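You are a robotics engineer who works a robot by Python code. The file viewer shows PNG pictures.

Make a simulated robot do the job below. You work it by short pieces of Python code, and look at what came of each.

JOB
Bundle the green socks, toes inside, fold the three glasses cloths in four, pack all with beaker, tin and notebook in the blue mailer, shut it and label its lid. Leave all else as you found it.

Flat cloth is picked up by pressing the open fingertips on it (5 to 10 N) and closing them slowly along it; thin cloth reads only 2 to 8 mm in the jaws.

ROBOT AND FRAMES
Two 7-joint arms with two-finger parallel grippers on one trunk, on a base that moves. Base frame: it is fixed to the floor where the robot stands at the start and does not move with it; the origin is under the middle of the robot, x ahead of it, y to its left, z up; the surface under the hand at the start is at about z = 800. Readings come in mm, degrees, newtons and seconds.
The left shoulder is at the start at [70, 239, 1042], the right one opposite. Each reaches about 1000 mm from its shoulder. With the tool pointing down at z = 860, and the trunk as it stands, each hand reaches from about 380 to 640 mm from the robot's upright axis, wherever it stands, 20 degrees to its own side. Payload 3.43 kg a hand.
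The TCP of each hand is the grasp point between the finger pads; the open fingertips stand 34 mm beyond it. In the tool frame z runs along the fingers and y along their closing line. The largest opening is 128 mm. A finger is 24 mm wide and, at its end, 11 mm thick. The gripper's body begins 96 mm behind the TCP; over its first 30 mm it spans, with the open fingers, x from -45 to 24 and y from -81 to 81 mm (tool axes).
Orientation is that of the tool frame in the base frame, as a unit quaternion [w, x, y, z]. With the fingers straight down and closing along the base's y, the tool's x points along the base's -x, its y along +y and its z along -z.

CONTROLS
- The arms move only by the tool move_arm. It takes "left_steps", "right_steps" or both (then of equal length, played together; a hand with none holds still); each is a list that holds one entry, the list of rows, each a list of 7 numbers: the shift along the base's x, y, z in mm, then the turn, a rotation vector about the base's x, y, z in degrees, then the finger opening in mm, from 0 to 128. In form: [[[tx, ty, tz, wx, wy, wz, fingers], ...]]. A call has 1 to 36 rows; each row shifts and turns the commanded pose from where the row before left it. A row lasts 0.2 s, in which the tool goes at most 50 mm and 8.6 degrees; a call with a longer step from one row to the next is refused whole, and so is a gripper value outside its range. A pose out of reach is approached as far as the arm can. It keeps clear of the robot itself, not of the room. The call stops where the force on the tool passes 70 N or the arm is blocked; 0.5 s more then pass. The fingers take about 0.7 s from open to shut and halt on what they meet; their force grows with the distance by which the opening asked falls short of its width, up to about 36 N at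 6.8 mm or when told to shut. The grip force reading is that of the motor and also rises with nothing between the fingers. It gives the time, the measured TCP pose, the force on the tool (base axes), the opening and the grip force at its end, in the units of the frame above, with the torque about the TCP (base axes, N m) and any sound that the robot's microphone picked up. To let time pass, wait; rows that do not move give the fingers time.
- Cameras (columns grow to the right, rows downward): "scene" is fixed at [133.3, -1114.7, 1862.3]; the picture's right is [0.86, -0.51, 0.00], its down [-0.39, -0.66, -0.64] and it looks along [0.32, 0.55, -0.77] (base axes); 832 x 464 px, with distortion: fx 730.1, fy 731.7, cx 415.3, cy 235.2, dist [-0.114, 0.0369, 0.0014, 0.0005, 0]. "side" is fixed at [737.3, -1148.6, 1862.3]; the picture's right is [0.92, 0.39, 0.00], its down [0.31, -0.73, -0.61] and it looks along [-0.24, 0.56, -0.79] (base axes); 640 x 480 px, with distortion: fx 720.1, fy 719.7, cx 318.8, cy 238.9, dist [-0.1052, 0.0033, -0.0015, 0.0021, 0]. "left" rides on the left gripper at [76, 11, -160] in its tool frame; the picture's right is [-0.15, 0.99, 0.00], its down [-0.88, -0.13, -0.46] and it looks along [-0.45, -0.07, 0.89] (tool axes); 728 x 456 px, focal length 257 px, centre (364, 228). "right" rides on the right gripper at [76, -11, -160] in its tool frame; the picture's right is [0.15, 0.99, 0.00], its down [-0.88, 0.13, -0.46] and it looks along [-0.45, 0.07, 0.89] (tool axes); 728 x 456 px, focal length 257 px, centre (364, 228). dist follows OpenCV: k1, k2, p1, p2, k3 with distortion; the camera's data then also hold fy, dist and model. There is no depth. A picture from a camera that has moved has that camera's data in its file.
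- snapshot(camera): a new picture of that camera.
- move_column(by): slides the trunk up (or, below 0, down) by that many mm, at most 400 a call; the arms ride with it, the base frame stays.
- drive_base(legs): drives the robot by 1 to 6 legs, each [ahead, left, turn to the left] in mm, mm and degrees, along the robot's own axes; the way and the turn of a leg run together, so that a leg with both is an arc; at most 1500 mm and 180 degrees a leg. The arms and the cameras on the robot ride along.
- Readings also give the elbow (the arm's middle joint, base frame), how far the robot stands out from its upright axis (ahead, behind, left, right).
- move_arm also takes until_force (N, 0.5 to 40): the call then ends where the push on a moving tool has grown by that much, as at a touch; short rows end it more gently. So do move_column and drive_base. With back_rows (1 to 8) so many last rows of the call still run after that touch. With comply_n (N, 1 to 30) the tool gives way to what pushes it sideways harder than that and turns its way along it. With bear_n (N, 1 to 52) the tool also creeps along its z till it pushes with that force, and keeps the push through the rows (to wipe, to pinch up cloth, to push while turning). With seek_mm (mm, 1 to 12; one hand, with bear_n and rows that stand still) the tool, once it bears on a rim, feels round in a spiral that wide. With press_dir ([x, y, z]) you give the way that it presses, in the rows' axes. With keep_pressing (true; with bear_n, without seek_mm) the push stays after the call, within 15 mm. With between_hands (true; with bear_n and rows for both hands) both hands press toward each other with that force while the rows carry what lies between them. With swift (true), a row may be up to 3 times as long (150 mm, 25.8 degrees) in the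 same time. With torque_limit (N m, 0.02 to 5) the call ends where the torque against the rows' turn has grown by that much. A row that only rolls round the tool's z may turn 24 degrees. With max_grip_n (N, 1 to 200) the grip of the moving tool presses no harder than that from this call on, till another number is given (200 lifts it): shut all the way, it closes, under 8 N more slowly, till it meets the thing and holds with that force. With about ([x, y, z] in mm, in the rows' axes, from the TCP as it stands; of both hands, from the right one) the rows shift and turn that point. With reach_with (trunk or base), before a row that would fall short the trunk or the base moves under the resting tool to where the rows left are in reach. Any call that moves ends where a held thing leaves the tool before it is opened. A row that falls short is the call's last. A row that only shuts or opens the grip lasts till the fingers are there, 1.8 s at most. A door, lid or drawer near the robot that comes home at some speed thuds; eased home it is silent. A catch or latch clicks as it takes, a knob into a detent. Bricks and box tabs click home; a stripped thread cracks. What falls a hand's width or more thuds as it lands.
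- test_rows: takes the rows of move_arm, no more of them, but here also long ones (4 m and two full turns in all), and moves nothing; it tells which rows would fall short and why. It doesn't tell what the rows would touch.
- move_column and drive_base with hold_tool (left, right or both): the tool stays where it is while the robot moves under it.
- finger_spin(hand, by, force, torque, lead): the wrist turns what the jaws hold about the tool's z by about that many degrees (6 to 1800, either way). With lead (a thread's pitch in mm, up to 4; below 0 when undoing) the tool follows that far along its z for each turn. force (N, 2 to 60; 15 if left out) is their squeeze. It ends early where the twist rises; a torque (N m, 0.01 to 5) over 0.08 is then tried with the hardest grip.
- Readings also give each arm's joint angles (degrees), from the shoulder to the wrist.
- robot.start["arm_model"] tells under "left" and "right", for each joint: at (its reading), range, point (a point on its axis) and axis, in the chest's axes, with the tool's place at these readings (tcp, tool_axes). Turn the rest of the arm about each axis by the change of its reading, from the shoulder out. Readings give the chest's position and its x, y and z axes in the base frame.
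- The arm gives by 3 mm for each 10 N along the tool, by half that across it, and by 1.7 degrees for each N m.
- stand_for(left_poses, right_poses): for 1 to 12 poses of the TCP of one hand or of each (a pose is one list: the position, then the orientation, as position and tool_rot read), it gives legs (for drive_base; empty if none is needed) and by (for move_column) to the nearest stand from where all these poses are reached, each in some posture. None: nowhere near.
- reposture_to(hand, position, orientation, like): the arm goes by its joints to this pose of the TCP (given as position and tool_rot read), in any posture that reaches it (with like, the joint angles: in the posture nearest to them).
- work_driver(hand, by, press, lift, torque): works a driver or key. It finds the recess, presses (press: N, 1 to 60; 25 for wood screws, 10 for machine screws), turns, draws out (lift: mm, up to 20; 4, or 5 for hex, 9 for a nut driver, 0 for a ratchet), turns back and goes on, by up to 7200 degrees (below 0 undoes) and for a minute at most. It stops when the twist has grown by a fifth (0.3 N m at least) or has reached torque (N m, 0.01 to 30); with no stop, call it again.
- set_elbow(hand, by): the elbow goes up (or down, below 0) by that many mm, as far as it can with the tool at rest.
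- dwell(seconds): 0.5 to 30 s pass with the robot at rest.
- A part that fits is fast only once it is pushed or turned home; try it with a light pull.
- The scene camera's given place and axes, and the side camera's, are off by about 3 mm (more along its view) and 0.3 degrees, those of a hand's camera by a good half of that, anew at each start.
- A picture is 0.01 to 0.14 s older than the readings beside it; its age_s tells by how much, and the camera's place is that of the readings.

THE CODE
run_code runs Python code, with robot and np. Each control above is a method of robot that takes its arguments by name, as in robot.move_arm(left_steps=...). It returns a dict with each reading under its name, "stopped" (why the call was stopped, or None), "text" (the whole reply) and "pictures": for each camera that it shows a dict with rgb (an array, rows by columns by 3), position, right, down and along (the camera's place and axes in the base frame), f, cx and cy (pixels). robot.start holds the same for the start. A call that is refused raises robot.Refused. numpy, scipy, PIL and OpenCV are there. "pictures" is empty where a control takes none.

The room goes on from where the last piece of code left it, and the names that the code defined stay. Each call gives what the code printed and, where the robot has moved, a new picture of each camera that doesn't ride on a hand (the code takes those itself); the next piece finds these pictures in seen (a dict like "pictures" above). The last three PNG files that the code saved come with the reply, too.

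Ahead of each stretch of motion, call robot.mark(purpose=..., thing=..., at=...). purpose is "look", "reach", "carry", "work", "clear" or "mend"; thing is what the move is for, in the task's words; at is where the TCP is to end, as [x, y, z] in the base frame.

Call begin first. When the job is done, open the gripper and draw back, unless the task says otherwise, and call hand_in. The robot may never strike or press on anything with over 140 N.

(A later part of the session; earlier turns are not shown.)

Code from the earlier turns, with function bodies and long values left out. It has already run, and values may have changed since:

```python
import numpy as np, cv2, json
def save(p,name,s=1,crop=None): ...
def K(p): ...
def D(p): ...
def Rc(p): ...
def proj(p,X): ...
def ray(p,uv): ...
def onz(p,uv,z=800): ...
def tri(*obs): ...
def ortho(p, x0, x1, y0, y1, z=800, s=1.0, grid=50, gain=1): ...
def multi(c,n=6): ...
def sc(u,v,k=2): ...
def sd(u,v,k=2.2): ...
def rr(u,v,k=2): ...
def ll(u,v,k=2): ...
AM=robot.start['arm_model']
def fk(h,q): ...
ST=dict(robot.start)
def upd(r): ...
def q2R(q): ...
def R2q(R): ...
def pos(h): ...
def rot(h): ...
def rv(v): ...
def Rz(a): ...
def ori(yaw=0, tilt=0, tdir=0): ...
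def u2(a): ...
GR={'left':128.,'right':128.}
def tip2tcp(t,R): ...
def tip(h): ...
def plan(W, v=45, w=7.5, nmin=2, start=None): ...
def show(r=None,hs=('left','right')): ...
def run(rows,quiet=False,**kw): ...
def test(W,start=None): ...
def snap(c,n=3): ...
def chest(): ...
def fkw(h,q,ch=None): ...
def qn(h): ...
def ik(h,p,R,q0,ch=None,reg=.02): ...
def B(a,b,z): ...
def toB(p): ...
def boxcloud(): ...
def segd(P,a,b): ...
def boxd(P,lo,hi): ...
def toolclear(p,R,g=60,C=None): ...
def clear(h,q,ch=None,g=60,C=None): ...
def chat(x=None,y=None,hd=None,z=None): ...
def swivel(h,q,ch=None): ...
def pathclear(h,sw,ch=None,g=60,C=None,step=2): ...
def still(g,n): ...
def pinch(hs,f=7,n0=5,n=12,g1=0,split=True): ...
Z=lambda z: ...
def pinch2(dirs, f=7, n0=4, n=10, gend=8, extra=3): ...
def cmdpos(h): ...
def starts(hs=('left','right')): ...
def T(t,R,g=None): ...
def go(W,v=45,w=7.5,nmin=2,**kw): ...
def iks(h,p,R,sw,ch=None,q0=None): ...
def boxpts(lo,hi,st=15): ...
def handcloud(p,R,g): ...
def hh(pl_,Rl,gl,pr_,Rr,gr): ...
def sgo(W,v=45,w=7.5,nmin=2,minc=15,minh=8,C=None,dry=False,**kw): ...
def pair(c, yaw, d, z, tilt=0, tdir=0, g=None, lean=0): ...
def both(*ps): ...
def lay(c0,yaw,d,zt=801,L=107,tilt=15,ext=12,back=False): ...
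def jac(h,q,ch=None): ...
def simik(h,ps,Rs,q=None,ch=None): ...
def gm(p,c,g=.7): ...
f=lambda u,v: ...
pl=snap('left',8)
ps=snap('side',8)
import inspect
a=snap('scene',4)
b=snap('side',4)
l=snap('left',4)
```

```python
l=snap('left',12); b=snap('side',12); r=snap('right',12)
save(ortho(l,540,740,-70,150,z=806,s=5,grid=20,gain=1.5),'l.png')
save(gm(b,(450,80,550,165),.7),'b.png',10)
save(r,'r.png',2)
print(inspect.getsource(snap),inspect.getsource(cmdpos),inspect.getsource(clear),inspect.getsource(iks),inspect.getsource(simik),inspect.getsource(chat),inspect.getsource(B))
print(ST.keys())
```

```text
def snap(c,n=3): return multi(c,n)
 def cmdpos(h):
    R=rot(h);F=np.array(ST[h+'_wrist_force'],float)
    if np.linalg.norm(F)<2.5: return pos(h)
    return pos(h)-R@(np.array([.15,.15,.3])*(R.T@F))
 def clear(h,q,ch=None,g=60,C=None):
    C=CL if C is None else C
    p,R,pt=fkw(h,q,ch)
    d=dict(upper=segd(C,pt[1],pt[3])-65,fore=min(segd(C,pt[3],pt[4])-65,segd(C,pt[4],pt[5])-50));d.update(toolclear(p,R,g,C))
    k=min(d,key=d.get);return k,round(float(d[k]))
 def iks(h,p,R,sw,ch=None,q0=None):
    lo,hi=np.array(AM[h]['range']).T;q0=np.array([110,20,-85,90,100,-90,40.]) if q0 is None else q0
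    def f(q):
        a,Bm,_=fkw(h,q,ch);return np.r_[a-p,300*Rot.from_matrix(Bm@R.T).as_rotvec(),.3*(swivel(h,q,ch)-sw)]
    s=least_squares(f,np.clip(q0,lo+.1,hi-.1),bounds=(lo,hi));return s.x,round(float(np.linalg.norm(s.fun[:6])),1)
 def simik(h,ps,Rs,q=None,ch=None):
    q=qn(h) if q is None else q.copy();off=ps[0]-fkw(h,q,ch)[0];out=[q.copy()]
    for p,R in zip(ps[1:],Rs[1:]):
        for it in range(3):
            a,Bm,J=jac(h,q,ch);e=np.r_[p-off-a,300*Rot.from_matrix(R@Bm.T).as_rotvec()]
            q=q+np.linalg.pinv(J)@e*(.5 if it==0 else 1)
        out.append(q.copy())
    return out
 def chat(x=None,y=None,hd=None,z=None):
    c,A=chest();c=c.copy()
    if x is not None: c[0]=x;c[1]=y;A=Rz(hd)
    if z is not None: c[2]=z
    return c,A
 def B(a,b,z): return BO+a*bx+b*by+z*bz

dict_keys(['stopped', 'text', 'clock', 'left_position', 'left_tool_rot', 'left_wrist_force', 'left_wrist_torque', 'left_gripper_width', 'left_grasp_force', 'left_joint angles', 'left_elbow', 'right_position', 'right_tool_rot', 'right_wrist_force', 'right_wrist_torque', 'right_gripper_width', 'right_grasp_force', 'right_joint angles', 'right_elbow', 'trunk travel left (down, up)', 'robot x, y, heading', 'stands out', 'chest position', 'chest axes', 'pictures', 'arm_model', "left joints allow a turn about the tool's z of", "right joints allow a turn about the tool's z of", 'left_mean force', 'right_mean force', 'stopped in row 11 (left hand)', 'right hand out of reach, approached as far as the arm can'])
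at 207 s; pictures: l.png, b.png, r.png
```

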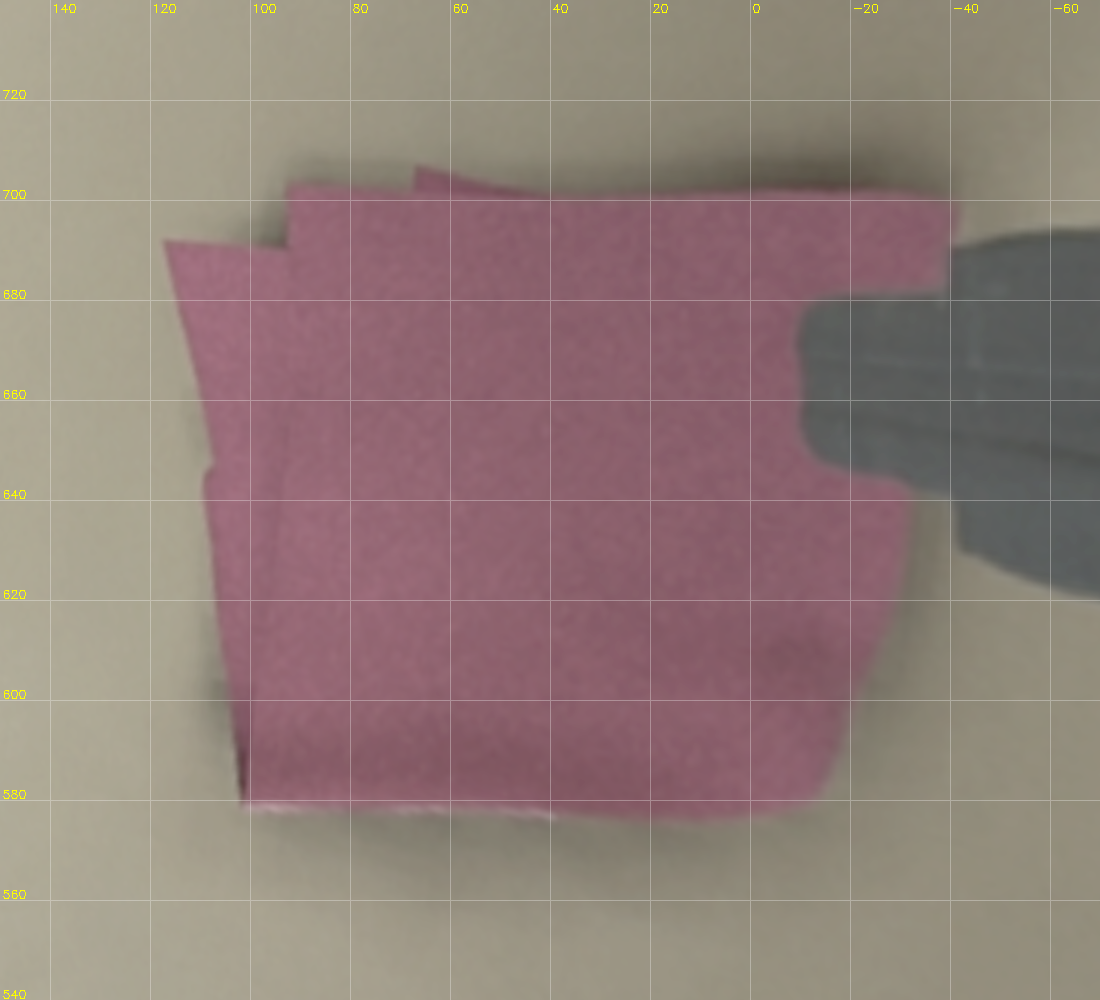

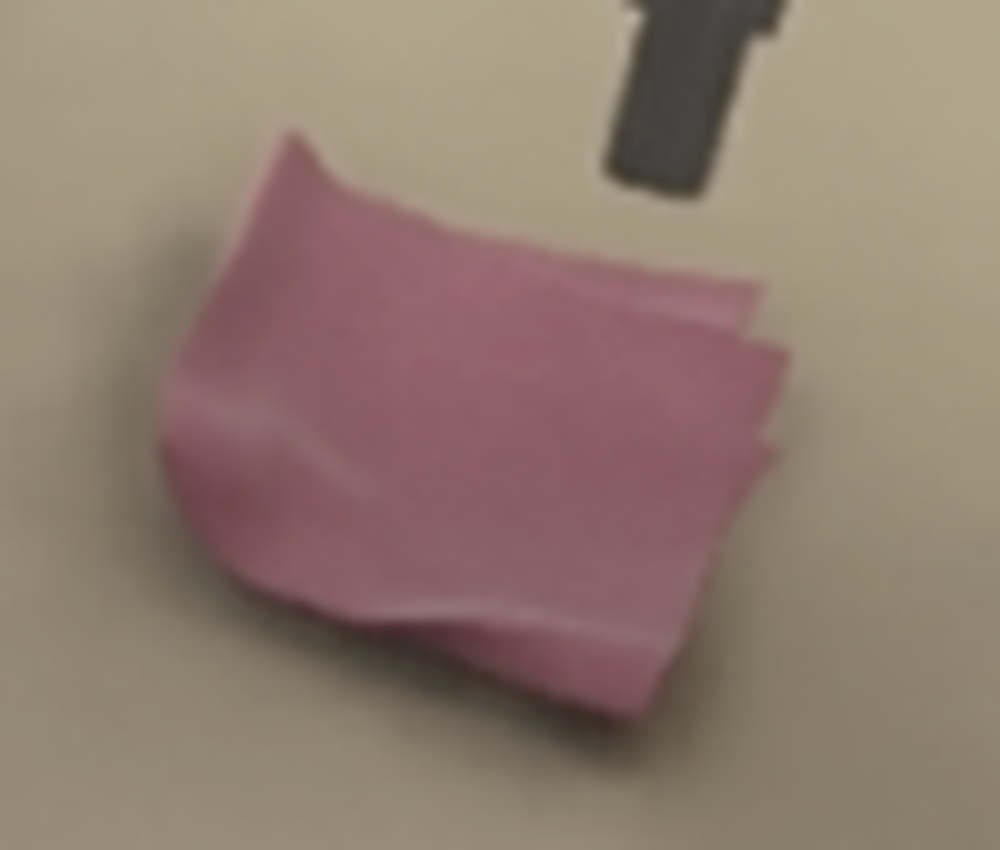

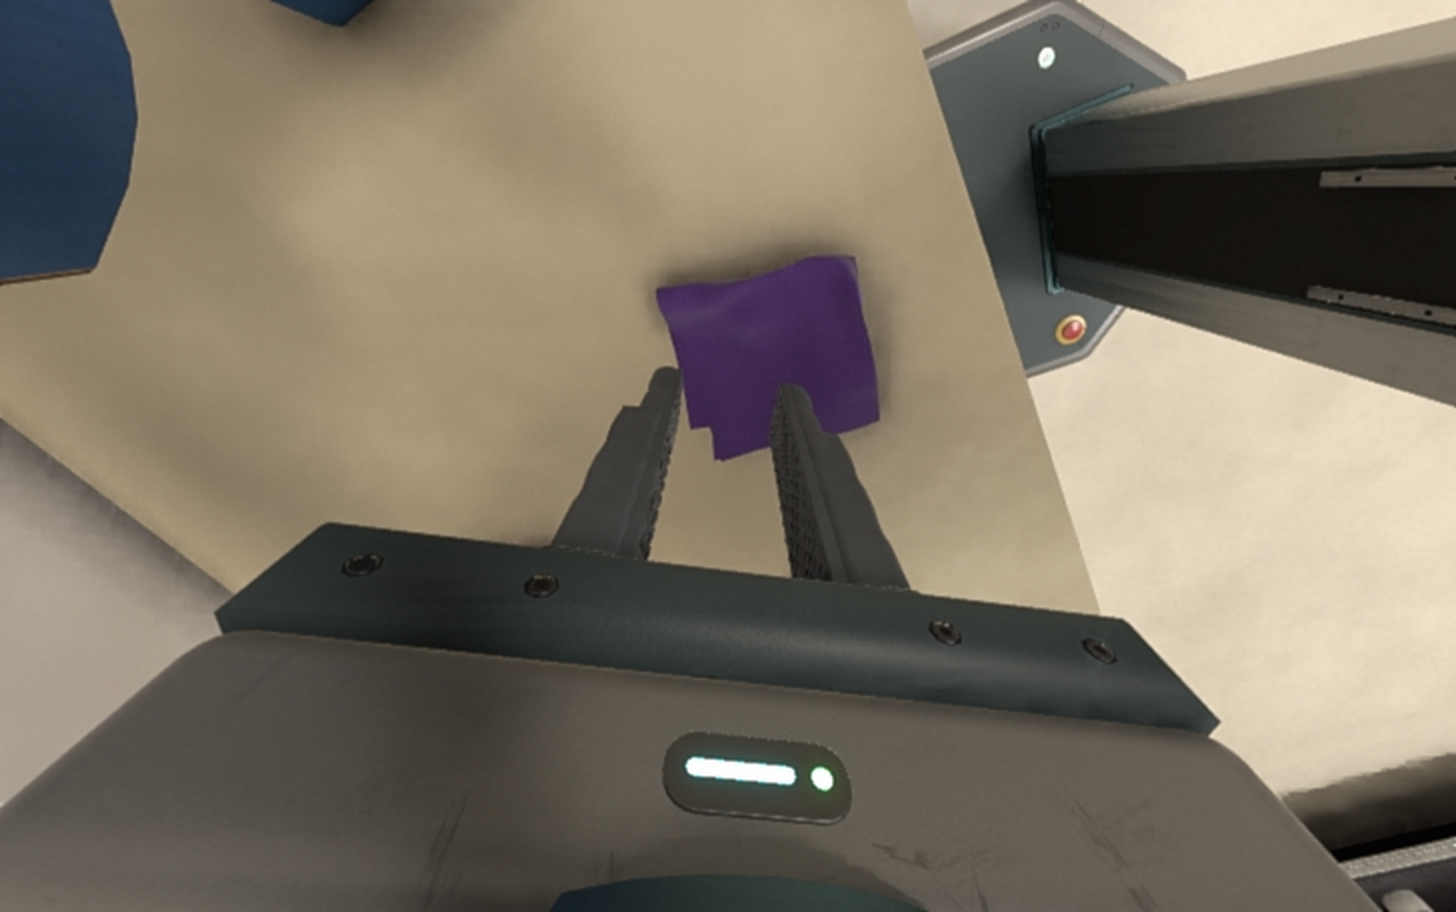

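```python
print(AM['right']['range'],AM['left']['range'])
for yaw in (0,20,135,160,180):
    Rr=ori(yaw,4,90+180)
    W={'left':[T((660,120,925),ori(-88,10,-90),20),T((645,235,870),ori(-90,25,-90),40)],
       'right':[T((560,-60,920),ori((60+yaw)/2),40),T((680,86,835),Rr,40)]}
    print(yaw,sgo(W,dry=True))
```

```text
[[-66.0, 170.0], [-23.0, 147.0], [-147.0, 147.0], [2.0, 144.0], [-164.0, 164.0], [-115.0, 115.0], [-172.0, 172.0]] [[-66.0, 170.0], [-23.0, 147.0], [-147.0, 147.0], [2.0, 144.0], [-164.0, 164.0], [-115.0, 115.0], [-172.0, 172.0]]
left sw 2 min ('body', 229) row 0 of 10 maxerr 0.0 qend [ 74.2  47.8 -88.9  86.9 100.9 -63.8 -56.9]
right sw 18 min ('fore', 45) row 4 of 10 maxerr 0.0 qend [  84.4   -7.7 -112.3   51.9   97.   -73.    59.7]
hands (('body', 65), 6)
0 True
left sw 2 min ('body', 229) row 0 of 10 maxerr 0.0 qend [ 74.2  47.8 -88.9  86.9 100.9 -63.8 -56.9]
right sw 18 min ('fore', 45) row 4 of 10 maxerr 0.0 qend [  84.4   -7.7 -112.3   51.9   97.   -73.    39.7]
hands (('body', 55), 10)
20 True
left sw 2 min ('body', 229) row 0 of 12 maxerr 0.0 qend [ 74.2  47.8 -88.9  86.9 100.9 -63.8 -56.9]
right sw 18 min ('fore', 45) row 6 of 12 maxerr 0.0 qend [  84.4   -7.7 -112.3   51.9   97.   -73.   -75.3]
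hands (('body', 57), 12)
135 True
left sw 2 min ('body', 229) row 0 of 15 maxerr 0.0 qend [ 74.2  47.8 -88.9  86.9 100.9 -63.8 -56.9]
right sw 18 min ('fore', 46) row 6 of 15 maxerr 0.0 qend [  84.4   -7.7 -112.3   51.9   97.   -73.  -100.3]
hands (('body', 56), 14)
160 True
left sw 2 min ('body', 229) row 0 of 18 maxerr 0.0 qend [ 74.2  47.8 -88.9  86.9 100.9 -63.8 -56.9]
right sw 18 min ('fore', 45) row 8 of 18 maxerr 0.0 qend [  84.4   -7.7 -112.3   51.9   97.   -73.  -120.3]
hands (('body', 61), 14)
180 True
at 207 s; pictures: scene, side
```

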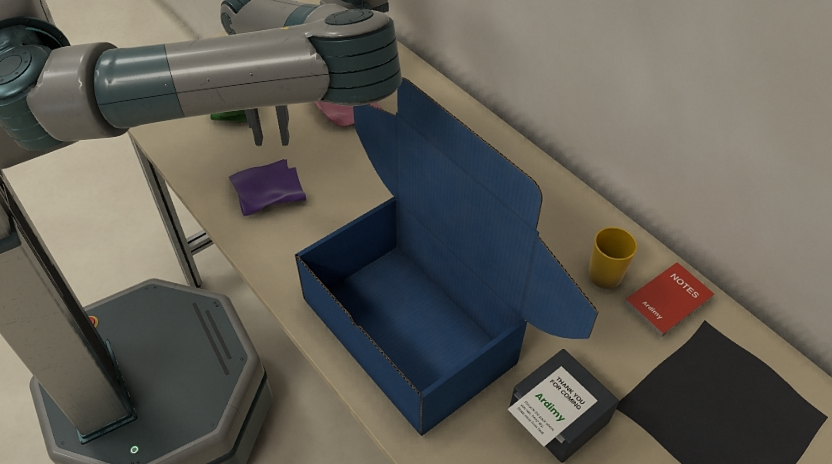

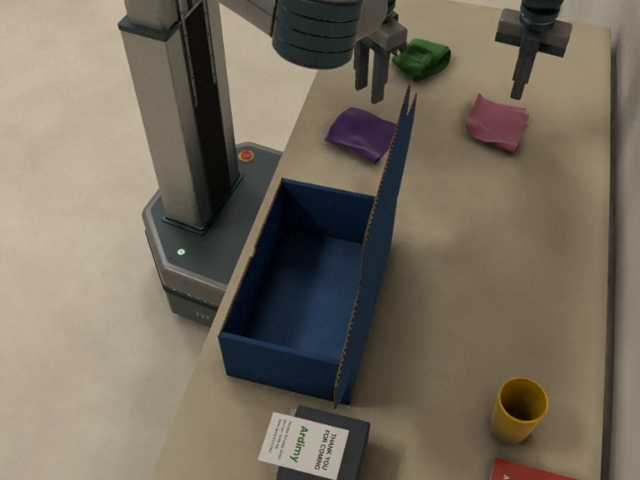

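```python
Rr=ori(8,4,278)
W={'left':[T((660,125,925),ori(-88,12,-90),20),T((650,215,860),ori(-90,32,-90),40)],
   'right':[T((540,-40,925),ori(38),42),T((678,86,845),Rr,42)]}
print(sgo(W,dry=True))
p,Rs=plan.poses['right'];qs=simik('right',p,Rs)
print([(round(swivel('right',q)),clear('right',q)) for q in qs])
p=plan.poses['right'][0];q=qn('right');o=[]
for k in range(len(p)):
    q,e=iks('right',p[k],Rs[k],8,None,q);o.append(clear('right',q))
print(o)
```

```text
left sw 2 min ('body', 229) row 0 of 10 maxerr 0.0 qend [ 71.5  47.1 -88.   83.6 107.6 -59.7 -63.4]
right sw 18 min ('fore', 56) row 4 of 10 maxerr 0.0 qend [  85.4   -6.9 -111.9   54.4   96.4  -73.2   53.4]
hands (('body', 53), 6)
True
[(18, ('fore', 77)), (18, ('fore', 70)), (18, ('fore', 60)), (18, ('fore', 57)), (18, ('fore', 57)), (18, ('fore', 58)), (18, ('fore', 60)), (18, ('upper', 71)), (18, ('upper', 95)), (17, ('fore', 112)), (17, ('fore', 115))]
[('fore', 53), ('fore', 44), ('fore', 31), ('fore', 23), ('fore', 20), ('fore', 20), ('upper', 25), ('upper', 43), ('fore', 78), ('fore', 87), ('upper', 94)]
at 207 s; pictures: scene, side
```

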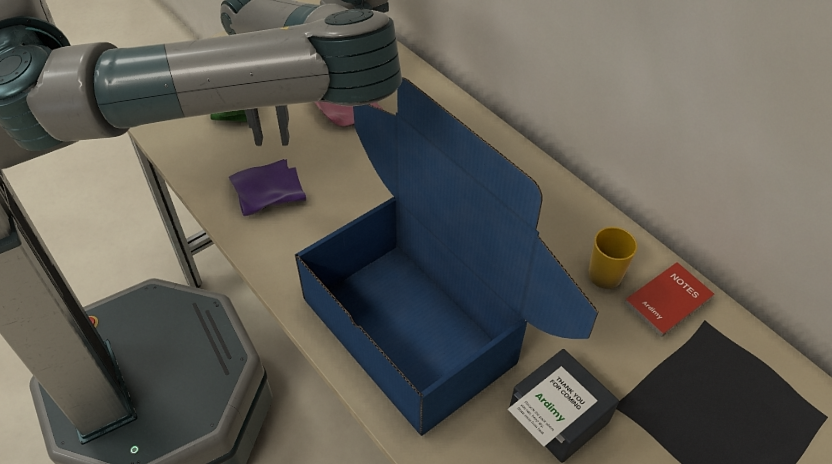

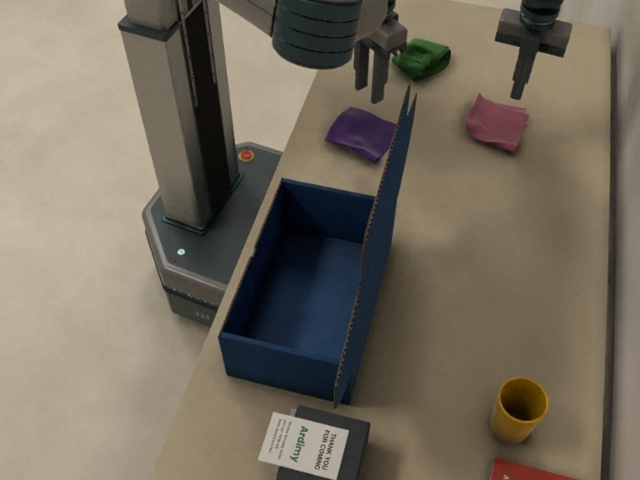

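```python
robot.mark(purpose='reach',thing='pink glasses cloth',at=[678,88,879])
sgo(W)
l=snap('left',12); r=snap('right',12)
save(gm(l,(230,60,500,260),.7),'l.png',5)
save(gm(r,(230,100,520,300),.7),'r.png',5)
save(ortho(l,540,740,-70,150,z=804,s=5,grid=20,gain=1.5),'o.png')
```

```text
left sw 2 min ('body', 229) row 0 of 10 maxerr 0.0 qend [ 71.5  47.1 -88.   83.6 107.6 -59.7 -63.4]
right sw 18 min ('fore', 56) row 4 of 10 maxerr 0.0 qend [  85.4   -6.9 -111.9   54.4   96.4  -73.2   53.4]
hands (('body', 53), 6)
t 210.6 stopped: None
left [650.2 232.4 889.6] z [0.01, -0.53, -0.85] y [1.0, 0.01, 0.01] F [-0.2, -0.6, -1.1] w 38.6 gf 0.0 elb [362.0, 533.0, 1155.0] q [67.3, 47.3, -81.0, 85.1, 102.9, -62.6, -61.1]
right [678.   88.4 879. ] z [0.01, -0.07, -1.0] y [-0.14, 0.99, -0.07] F [0.4, 0.1, -0.2] w 42.8 gf 0.1 elb [490.0, -162.0, 1224.0] q [85.1, -6.3, -110.3, 55.6, 94.8, -74.2, 54.0]
  | left joints allow a turn about the tool's z of: [110.0, -260.0]
  | right joints allow a turn about the tool's z of: [120.0, -220.0]
at 211 s; pictures: scene, side, l.png, r.png, o.png
```

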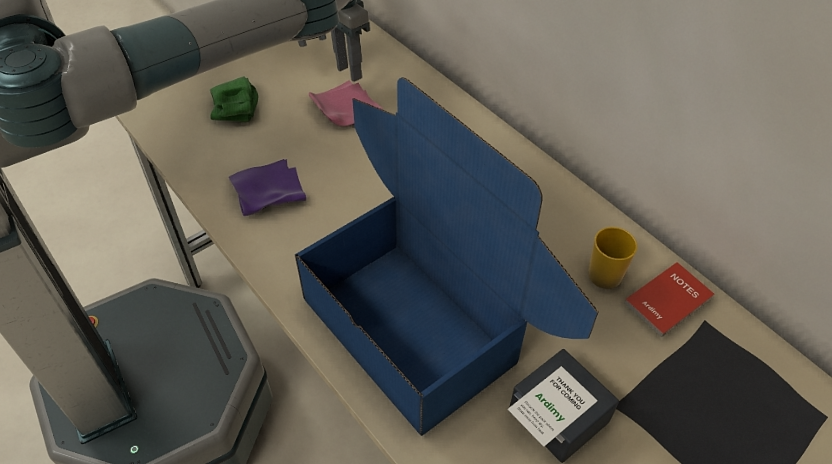

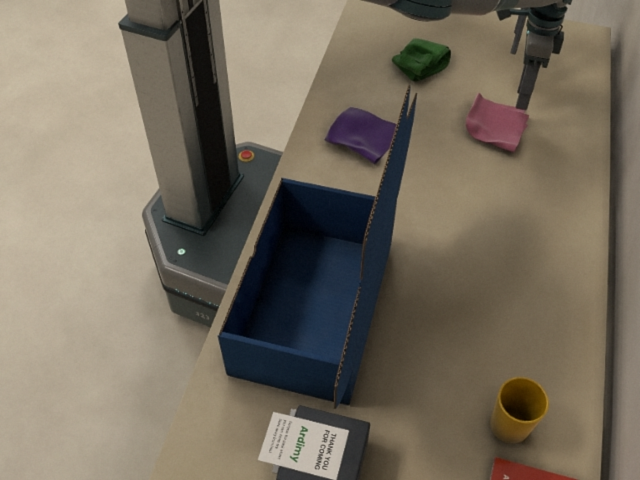

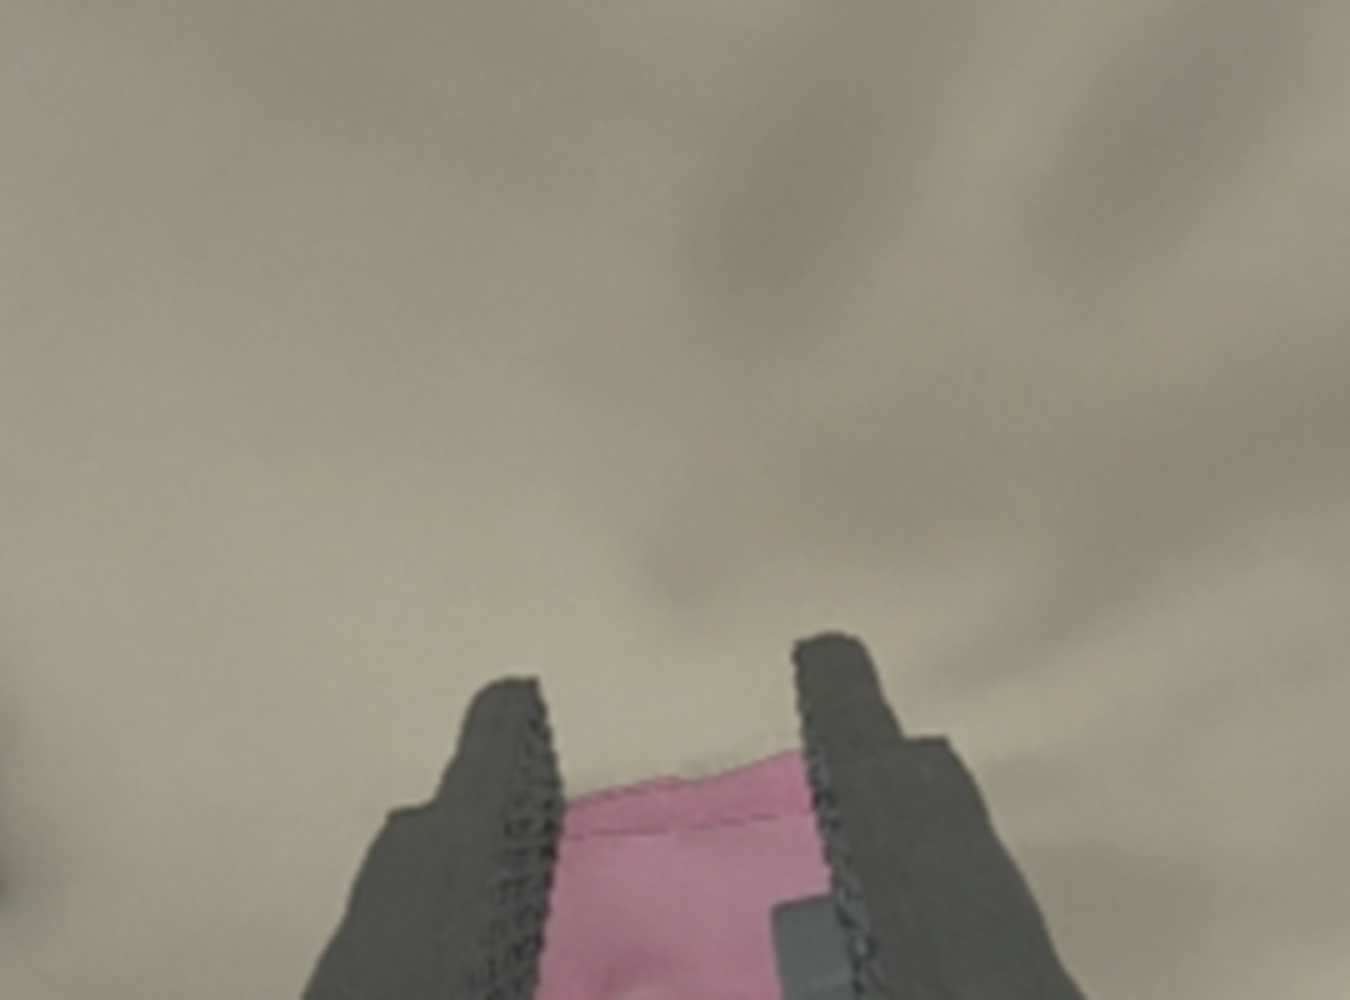

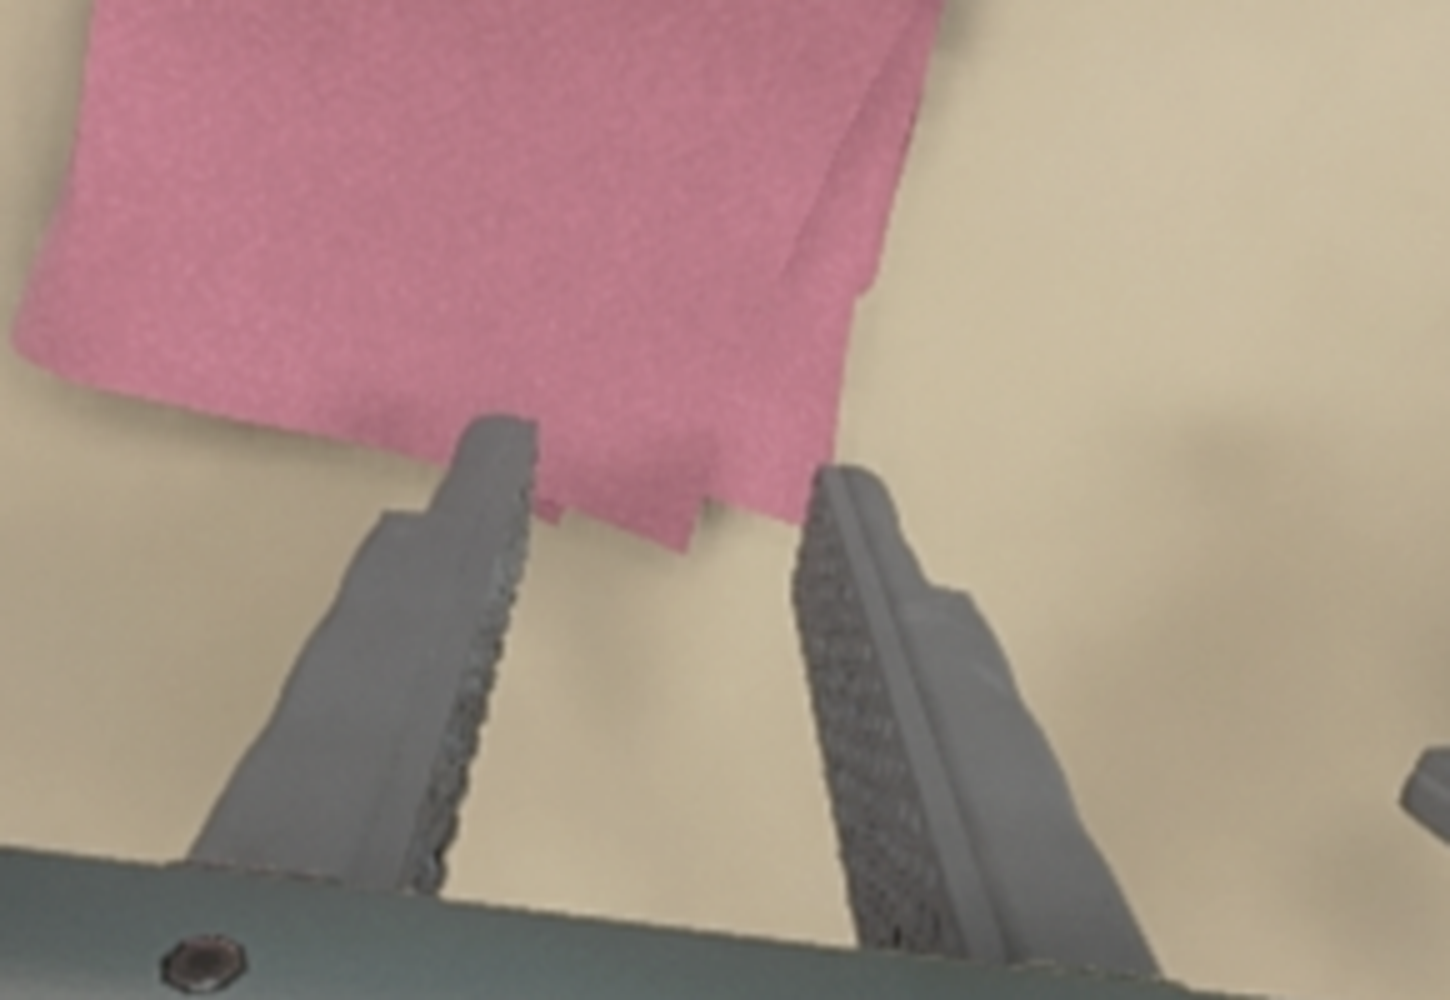

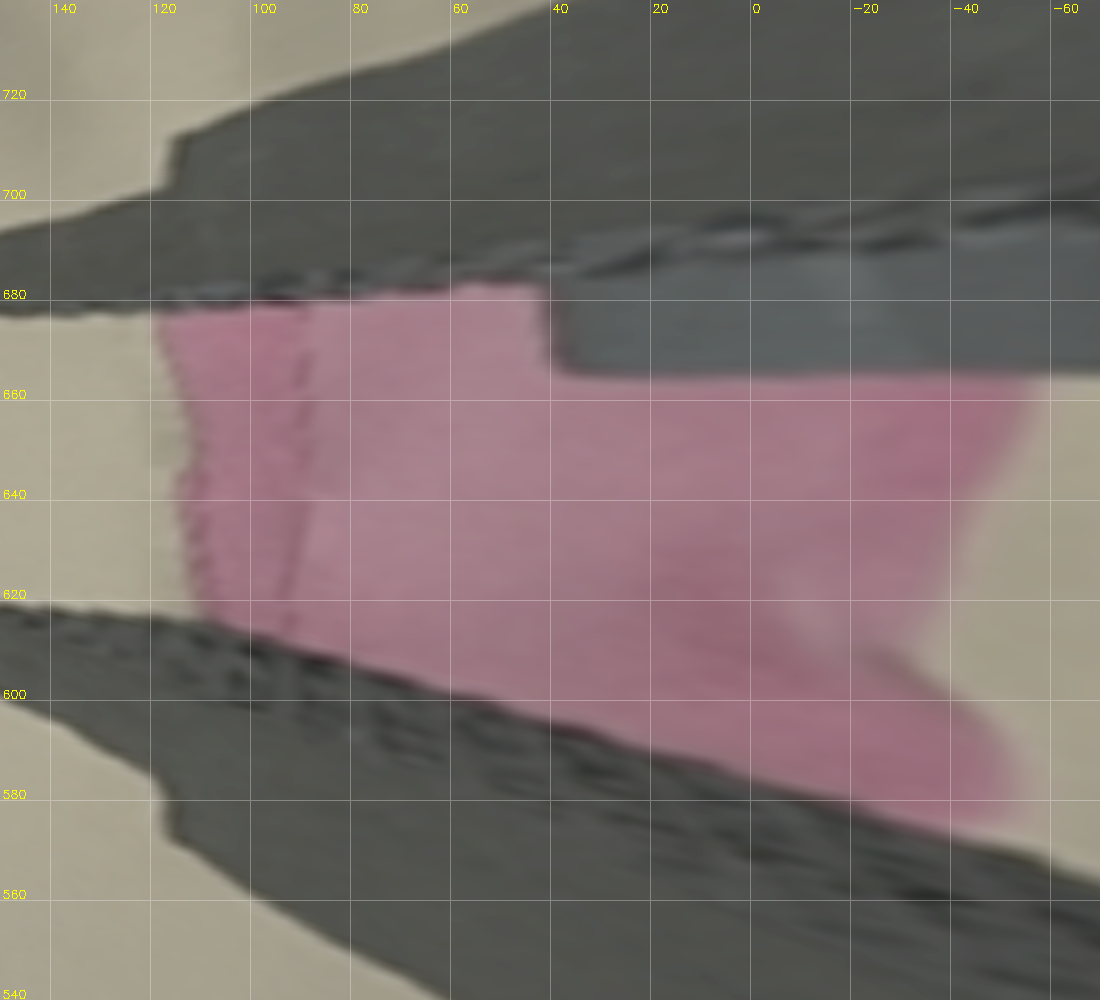

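```python
def foot(h,p=None,R=None,g=None):
    # the four corners of each finger's end face
    p=pos(h) if p is None else p;R=rot(h) if R is None else R;g=GR[h] if g is None else g
    return [np.array([p+R@np.array([a,s*(g/2+b),34]) for a,b in((-12,0),(12,0),(12,11),(-12,11))]) for s in(1,-1)]
def odraw(im,polys,x1,y1,s,col=(0,255,255)):
    for P in polys: cv2.polylines(im,[np.round(np.c_[(y1-P[:,1])*s,(x1-P[:,0])*s]).astype(np.int32)],True,col,1)
    return im
im=ortho(r,540,740,-70,150,z=803,s=5,grid=20,gain=1.)
save(odraw(im,foot('right',*T((676,84,801),Rr,42)),740,150,5),'o.png')
```

```text
at 211 s; pictures: o.png
```

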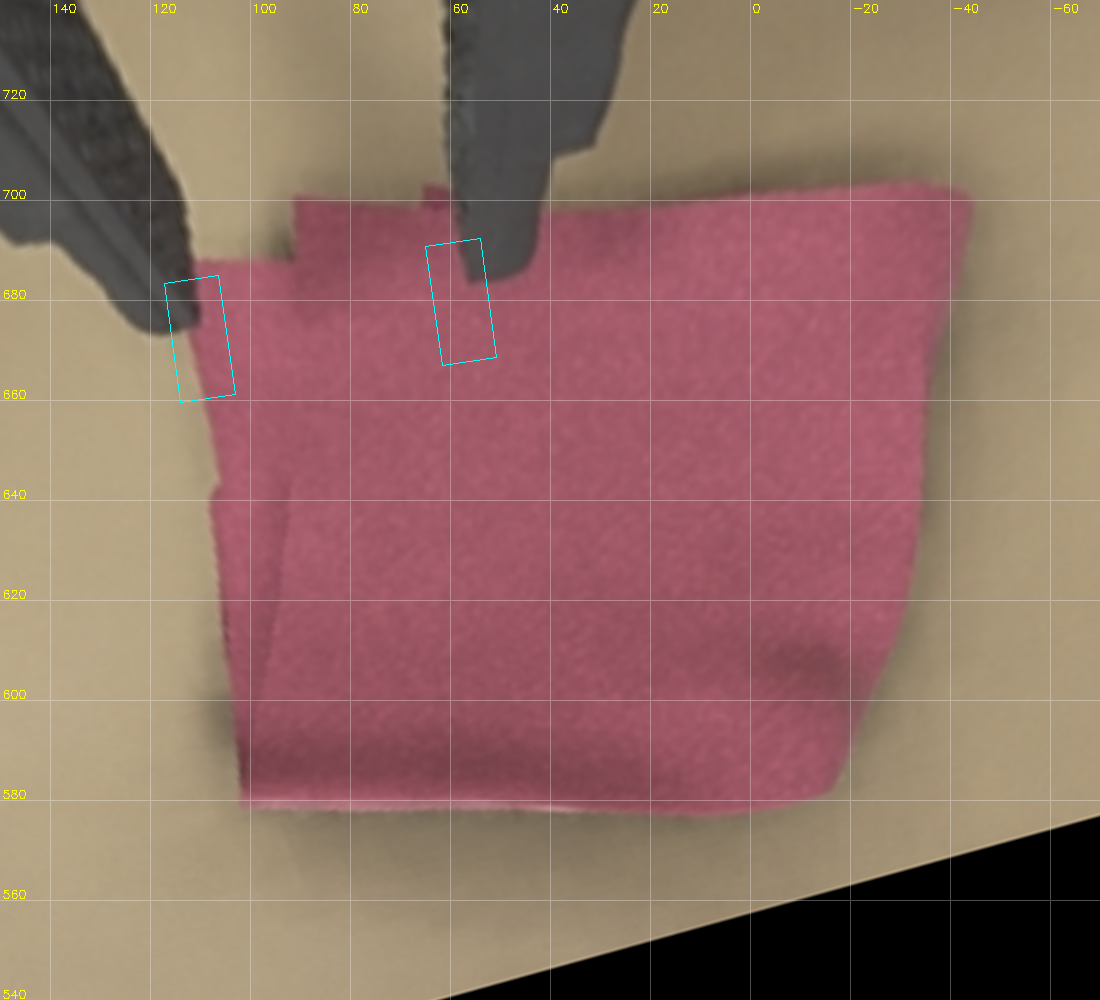

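```python
robot.mark(purpose='reach',thing='pink glasses cloth',at=[678,81,837])
Rr=ori(8,2.5,278)
tq0=np.array(ST['right_wrist_torque']);print(tq0)
go({'right':[T((678,79,805),Rr,38)]},v=25,quiet=True)
tq0=np.array(ST['right_wrist_torque']);print(tq0,ST['right_wrist_force'],tip('right'))
r=run({'right':still(38,5)},bear_n=8)
print(ST['right_wrist_torque'],tip('right'))
```

```text
[-0.1  0.1 -0. ]
[-0.1  0.   0. ] [0.2, 0.4, -0.1] [677.7  79.2 805.5]
t 212.8 stopped: None
right [677.6  80.4 836. ] z [0.0, -0.04, -1.0] y [-0.13, 0.99, -0.04] F [0.6, -0.7, 8.1] w 37.8 gf 0.2 elb [486.0, -169.0, 1193.0] q [80.9, -5.4, -110.2, 53.8, 92.4, -70.7, 52.9]
  | left_mean force: [-0.14, -0.58, -0.94]
  | right_mean force: [0.25, -0.4, 5.84]
  | right joints allow a turn about the tool's z of: [120.0, -220.0]
[0.1, 0.03, 0.0] [677.8  79.1 802. ]
at 213 s; pictures: scene, side
```

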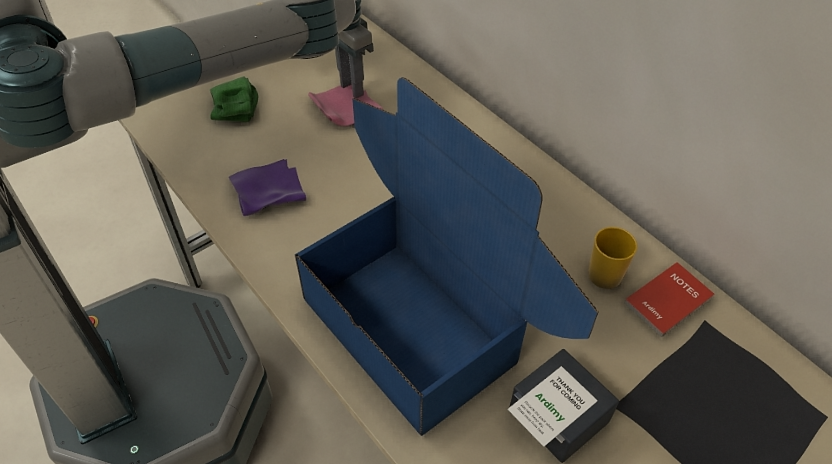

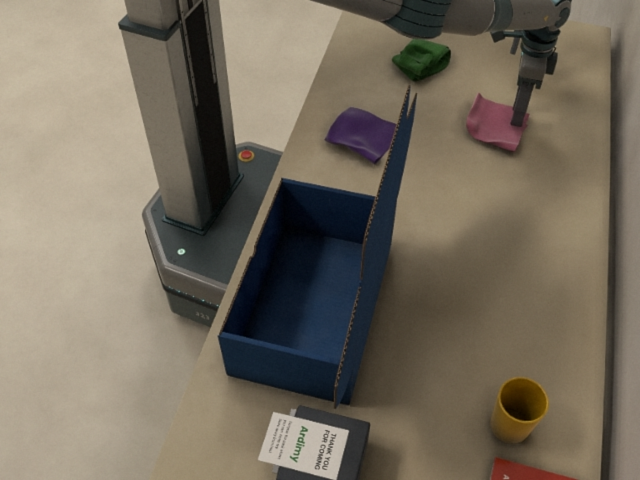

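```python
robot.mark(purpose='work',thing='pink glasses cloth',at=[679,70,835])
d=-u2(98);n=10;gs=np.linspace(38,8,n+1)[1:];st=d*(30/2/n)*.6
rows={'right':[[0,0,0,.9,.12,0,38.]]*2+[[0,0,0,0,0,0,38.]]+[[*map(float,st),0,0,0,float(g)] for g in gs]+still(0,3)}
r=run(rows,bear_n=8)
if r['stopped'] and 'left the tool' in r['stopped']: r=run({'right':still(0,3)})
l=snap('left',8); r=snap('right',8)
save(gm(l,(280,160,460,310),.7),'l.png',6)
save(gm(r,(230,100,520,300),.7),'r.png',5)
```

```text
t 218.4 stopped: None
right [679.   72.1 836.4] z [0.0, -0.01, -1.0] y [-0.14, 0.99, -0.01] F [-0.2, 2.1, 8.8] w 1.9 gf 32.5 elb [489.0, -185.0, 1193.0] q [80.8, -3.2, -109.3, 56.0, 92.0, -69.6, 52.6]
  | left_mean force: [-0.07, -0.57, -0.97]
  | right_mean force: [0.47, 1.75, 8.02]
  | right joints allow a turn about the tool's z of: [120.0, -220.0]
at 218 s; pictures: scene, side, l.png, r.png
```

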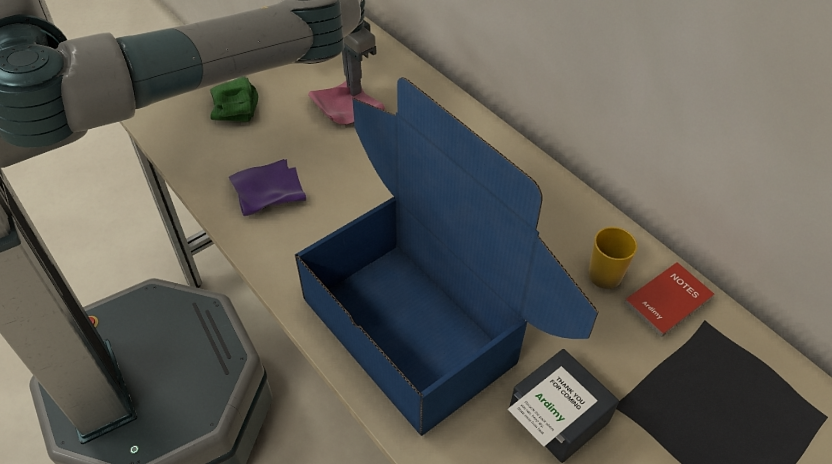

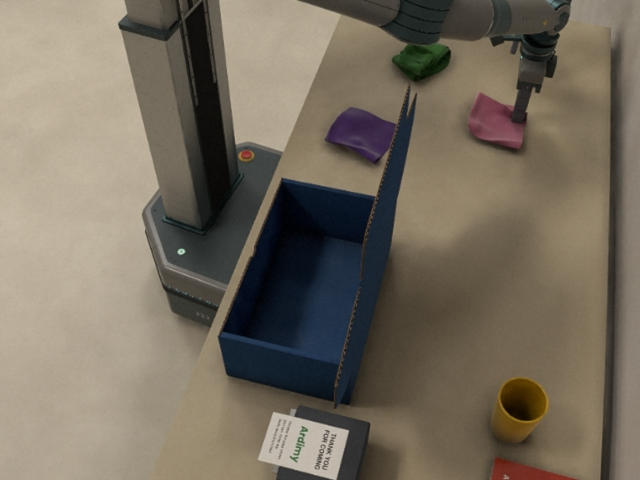

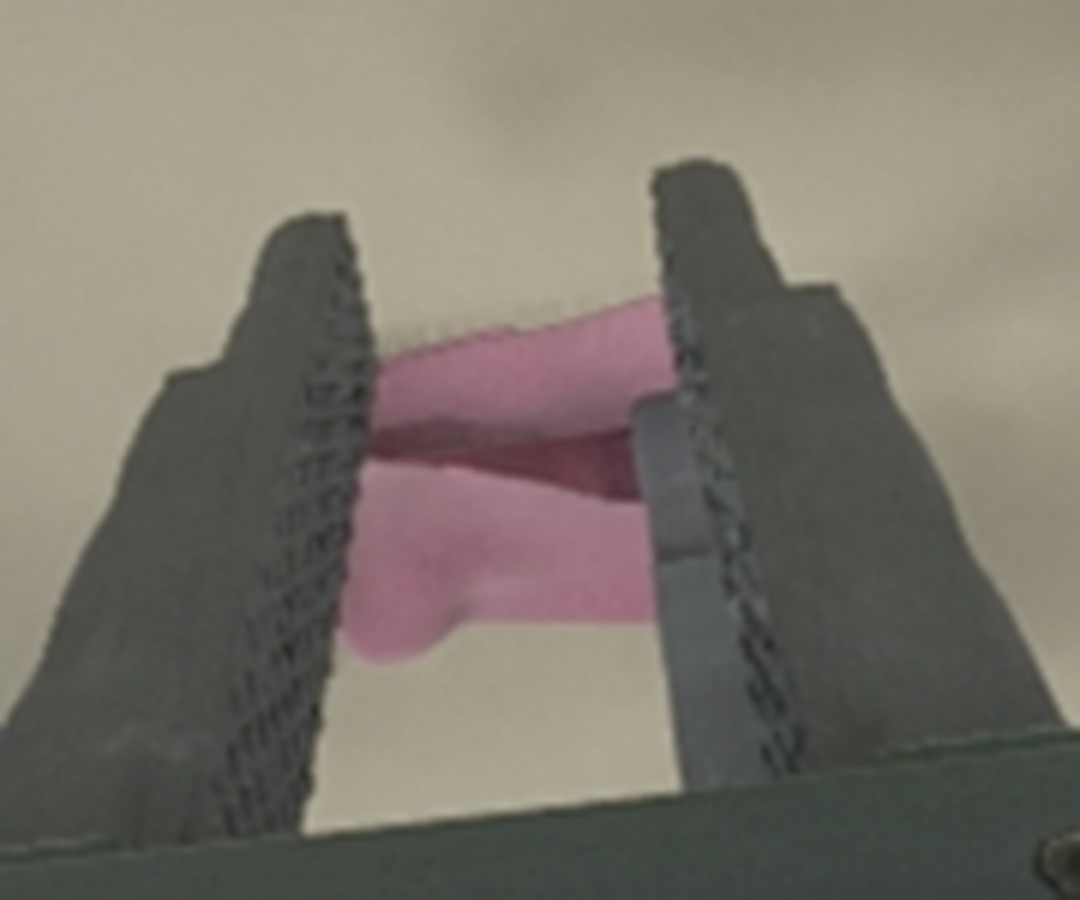

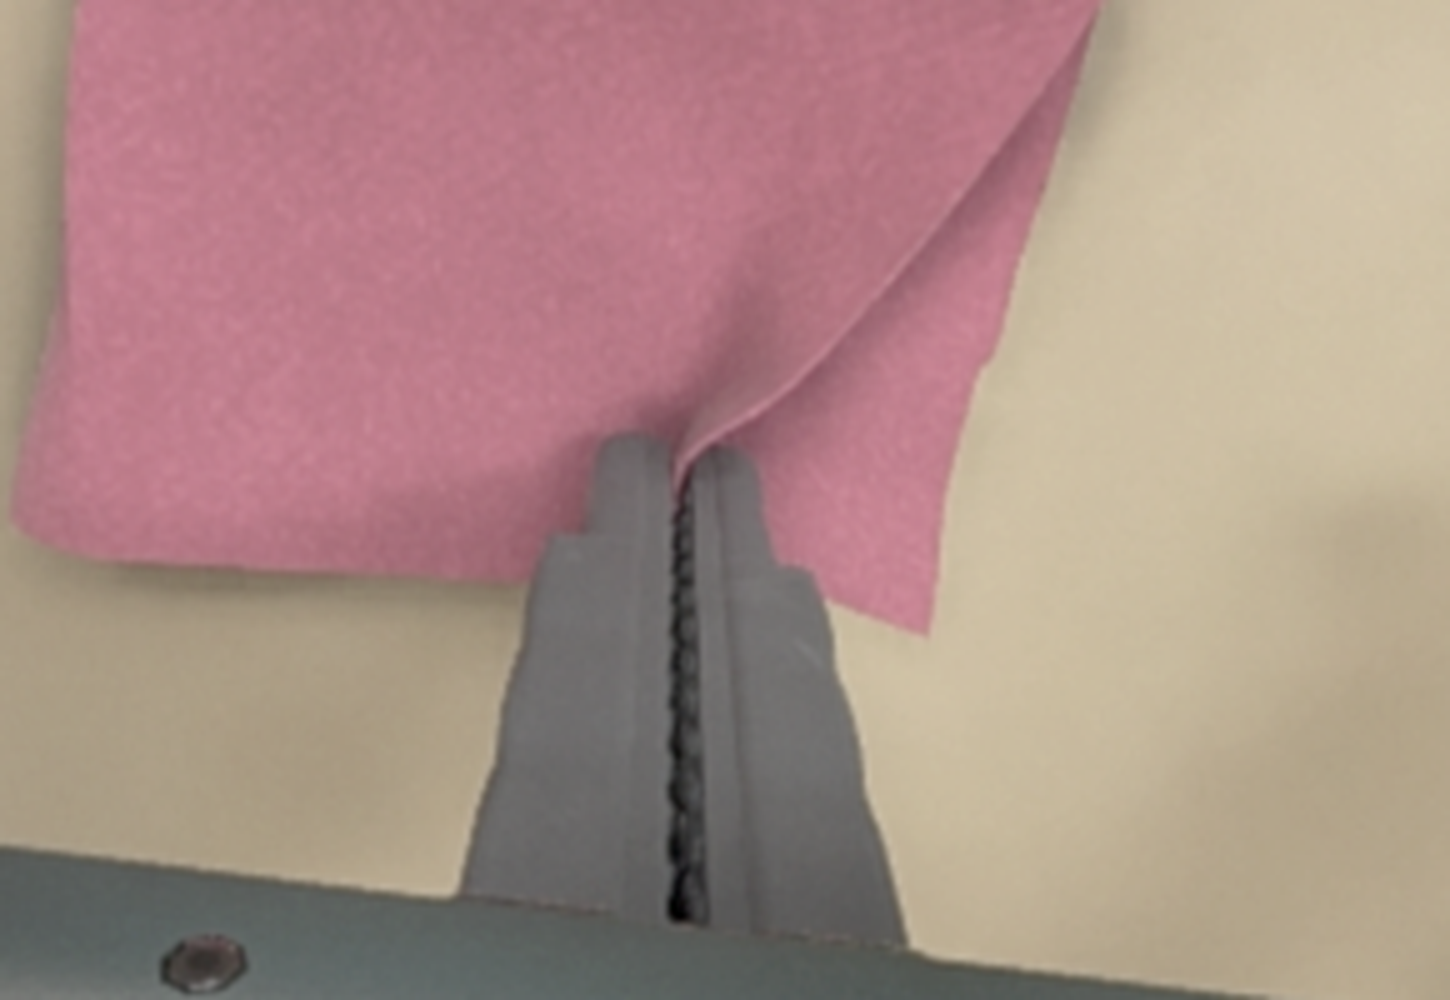

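```python
robot.mark(purpose='work',thing='pink glasses cloth',at=[672,15,905])
sgo({'right':[T((679,62,832),ori(8,2,278),0),T((672,15,872),ori(8,8,98),0)]},v=25)
l=snap('left',12); r=snap('right',12)
save(gm(l,(280,160,460,310),.7),'l.png',6)
save(gm(r,(230,80,560,300),.8),'r.png',4.5)
save(ortho(r,540,740,-70,150,z=803,s=5,grid=20,gain=1.),'o.png')
```

```text
right sw 14 min ('fore', 34) row 5 of 5 maxerr 0.0 qend [  87.    11.4 -106.8   73.1   97.6  -65.9   51.8]
hands (('body', 74), 0)
t 220.0 stopped: None
right [672.1  10.5 905.3] z [-0.02, 0.14, -0.99] y [-0.14, 0.98, 0.14] F [0.2, 0.6, -0.5] w 1.9 gf 32.2 elb [494.0, -296.0, 1233.0] q [86.0, 11.8, -104.3, 74.1, 95.1, -67.9, 53.2]
  | right joints allow a turn about the tool's z of: [120.0, -220.0]
at 220 s; pictures: scene, side, l.png, r.png, o.png
```

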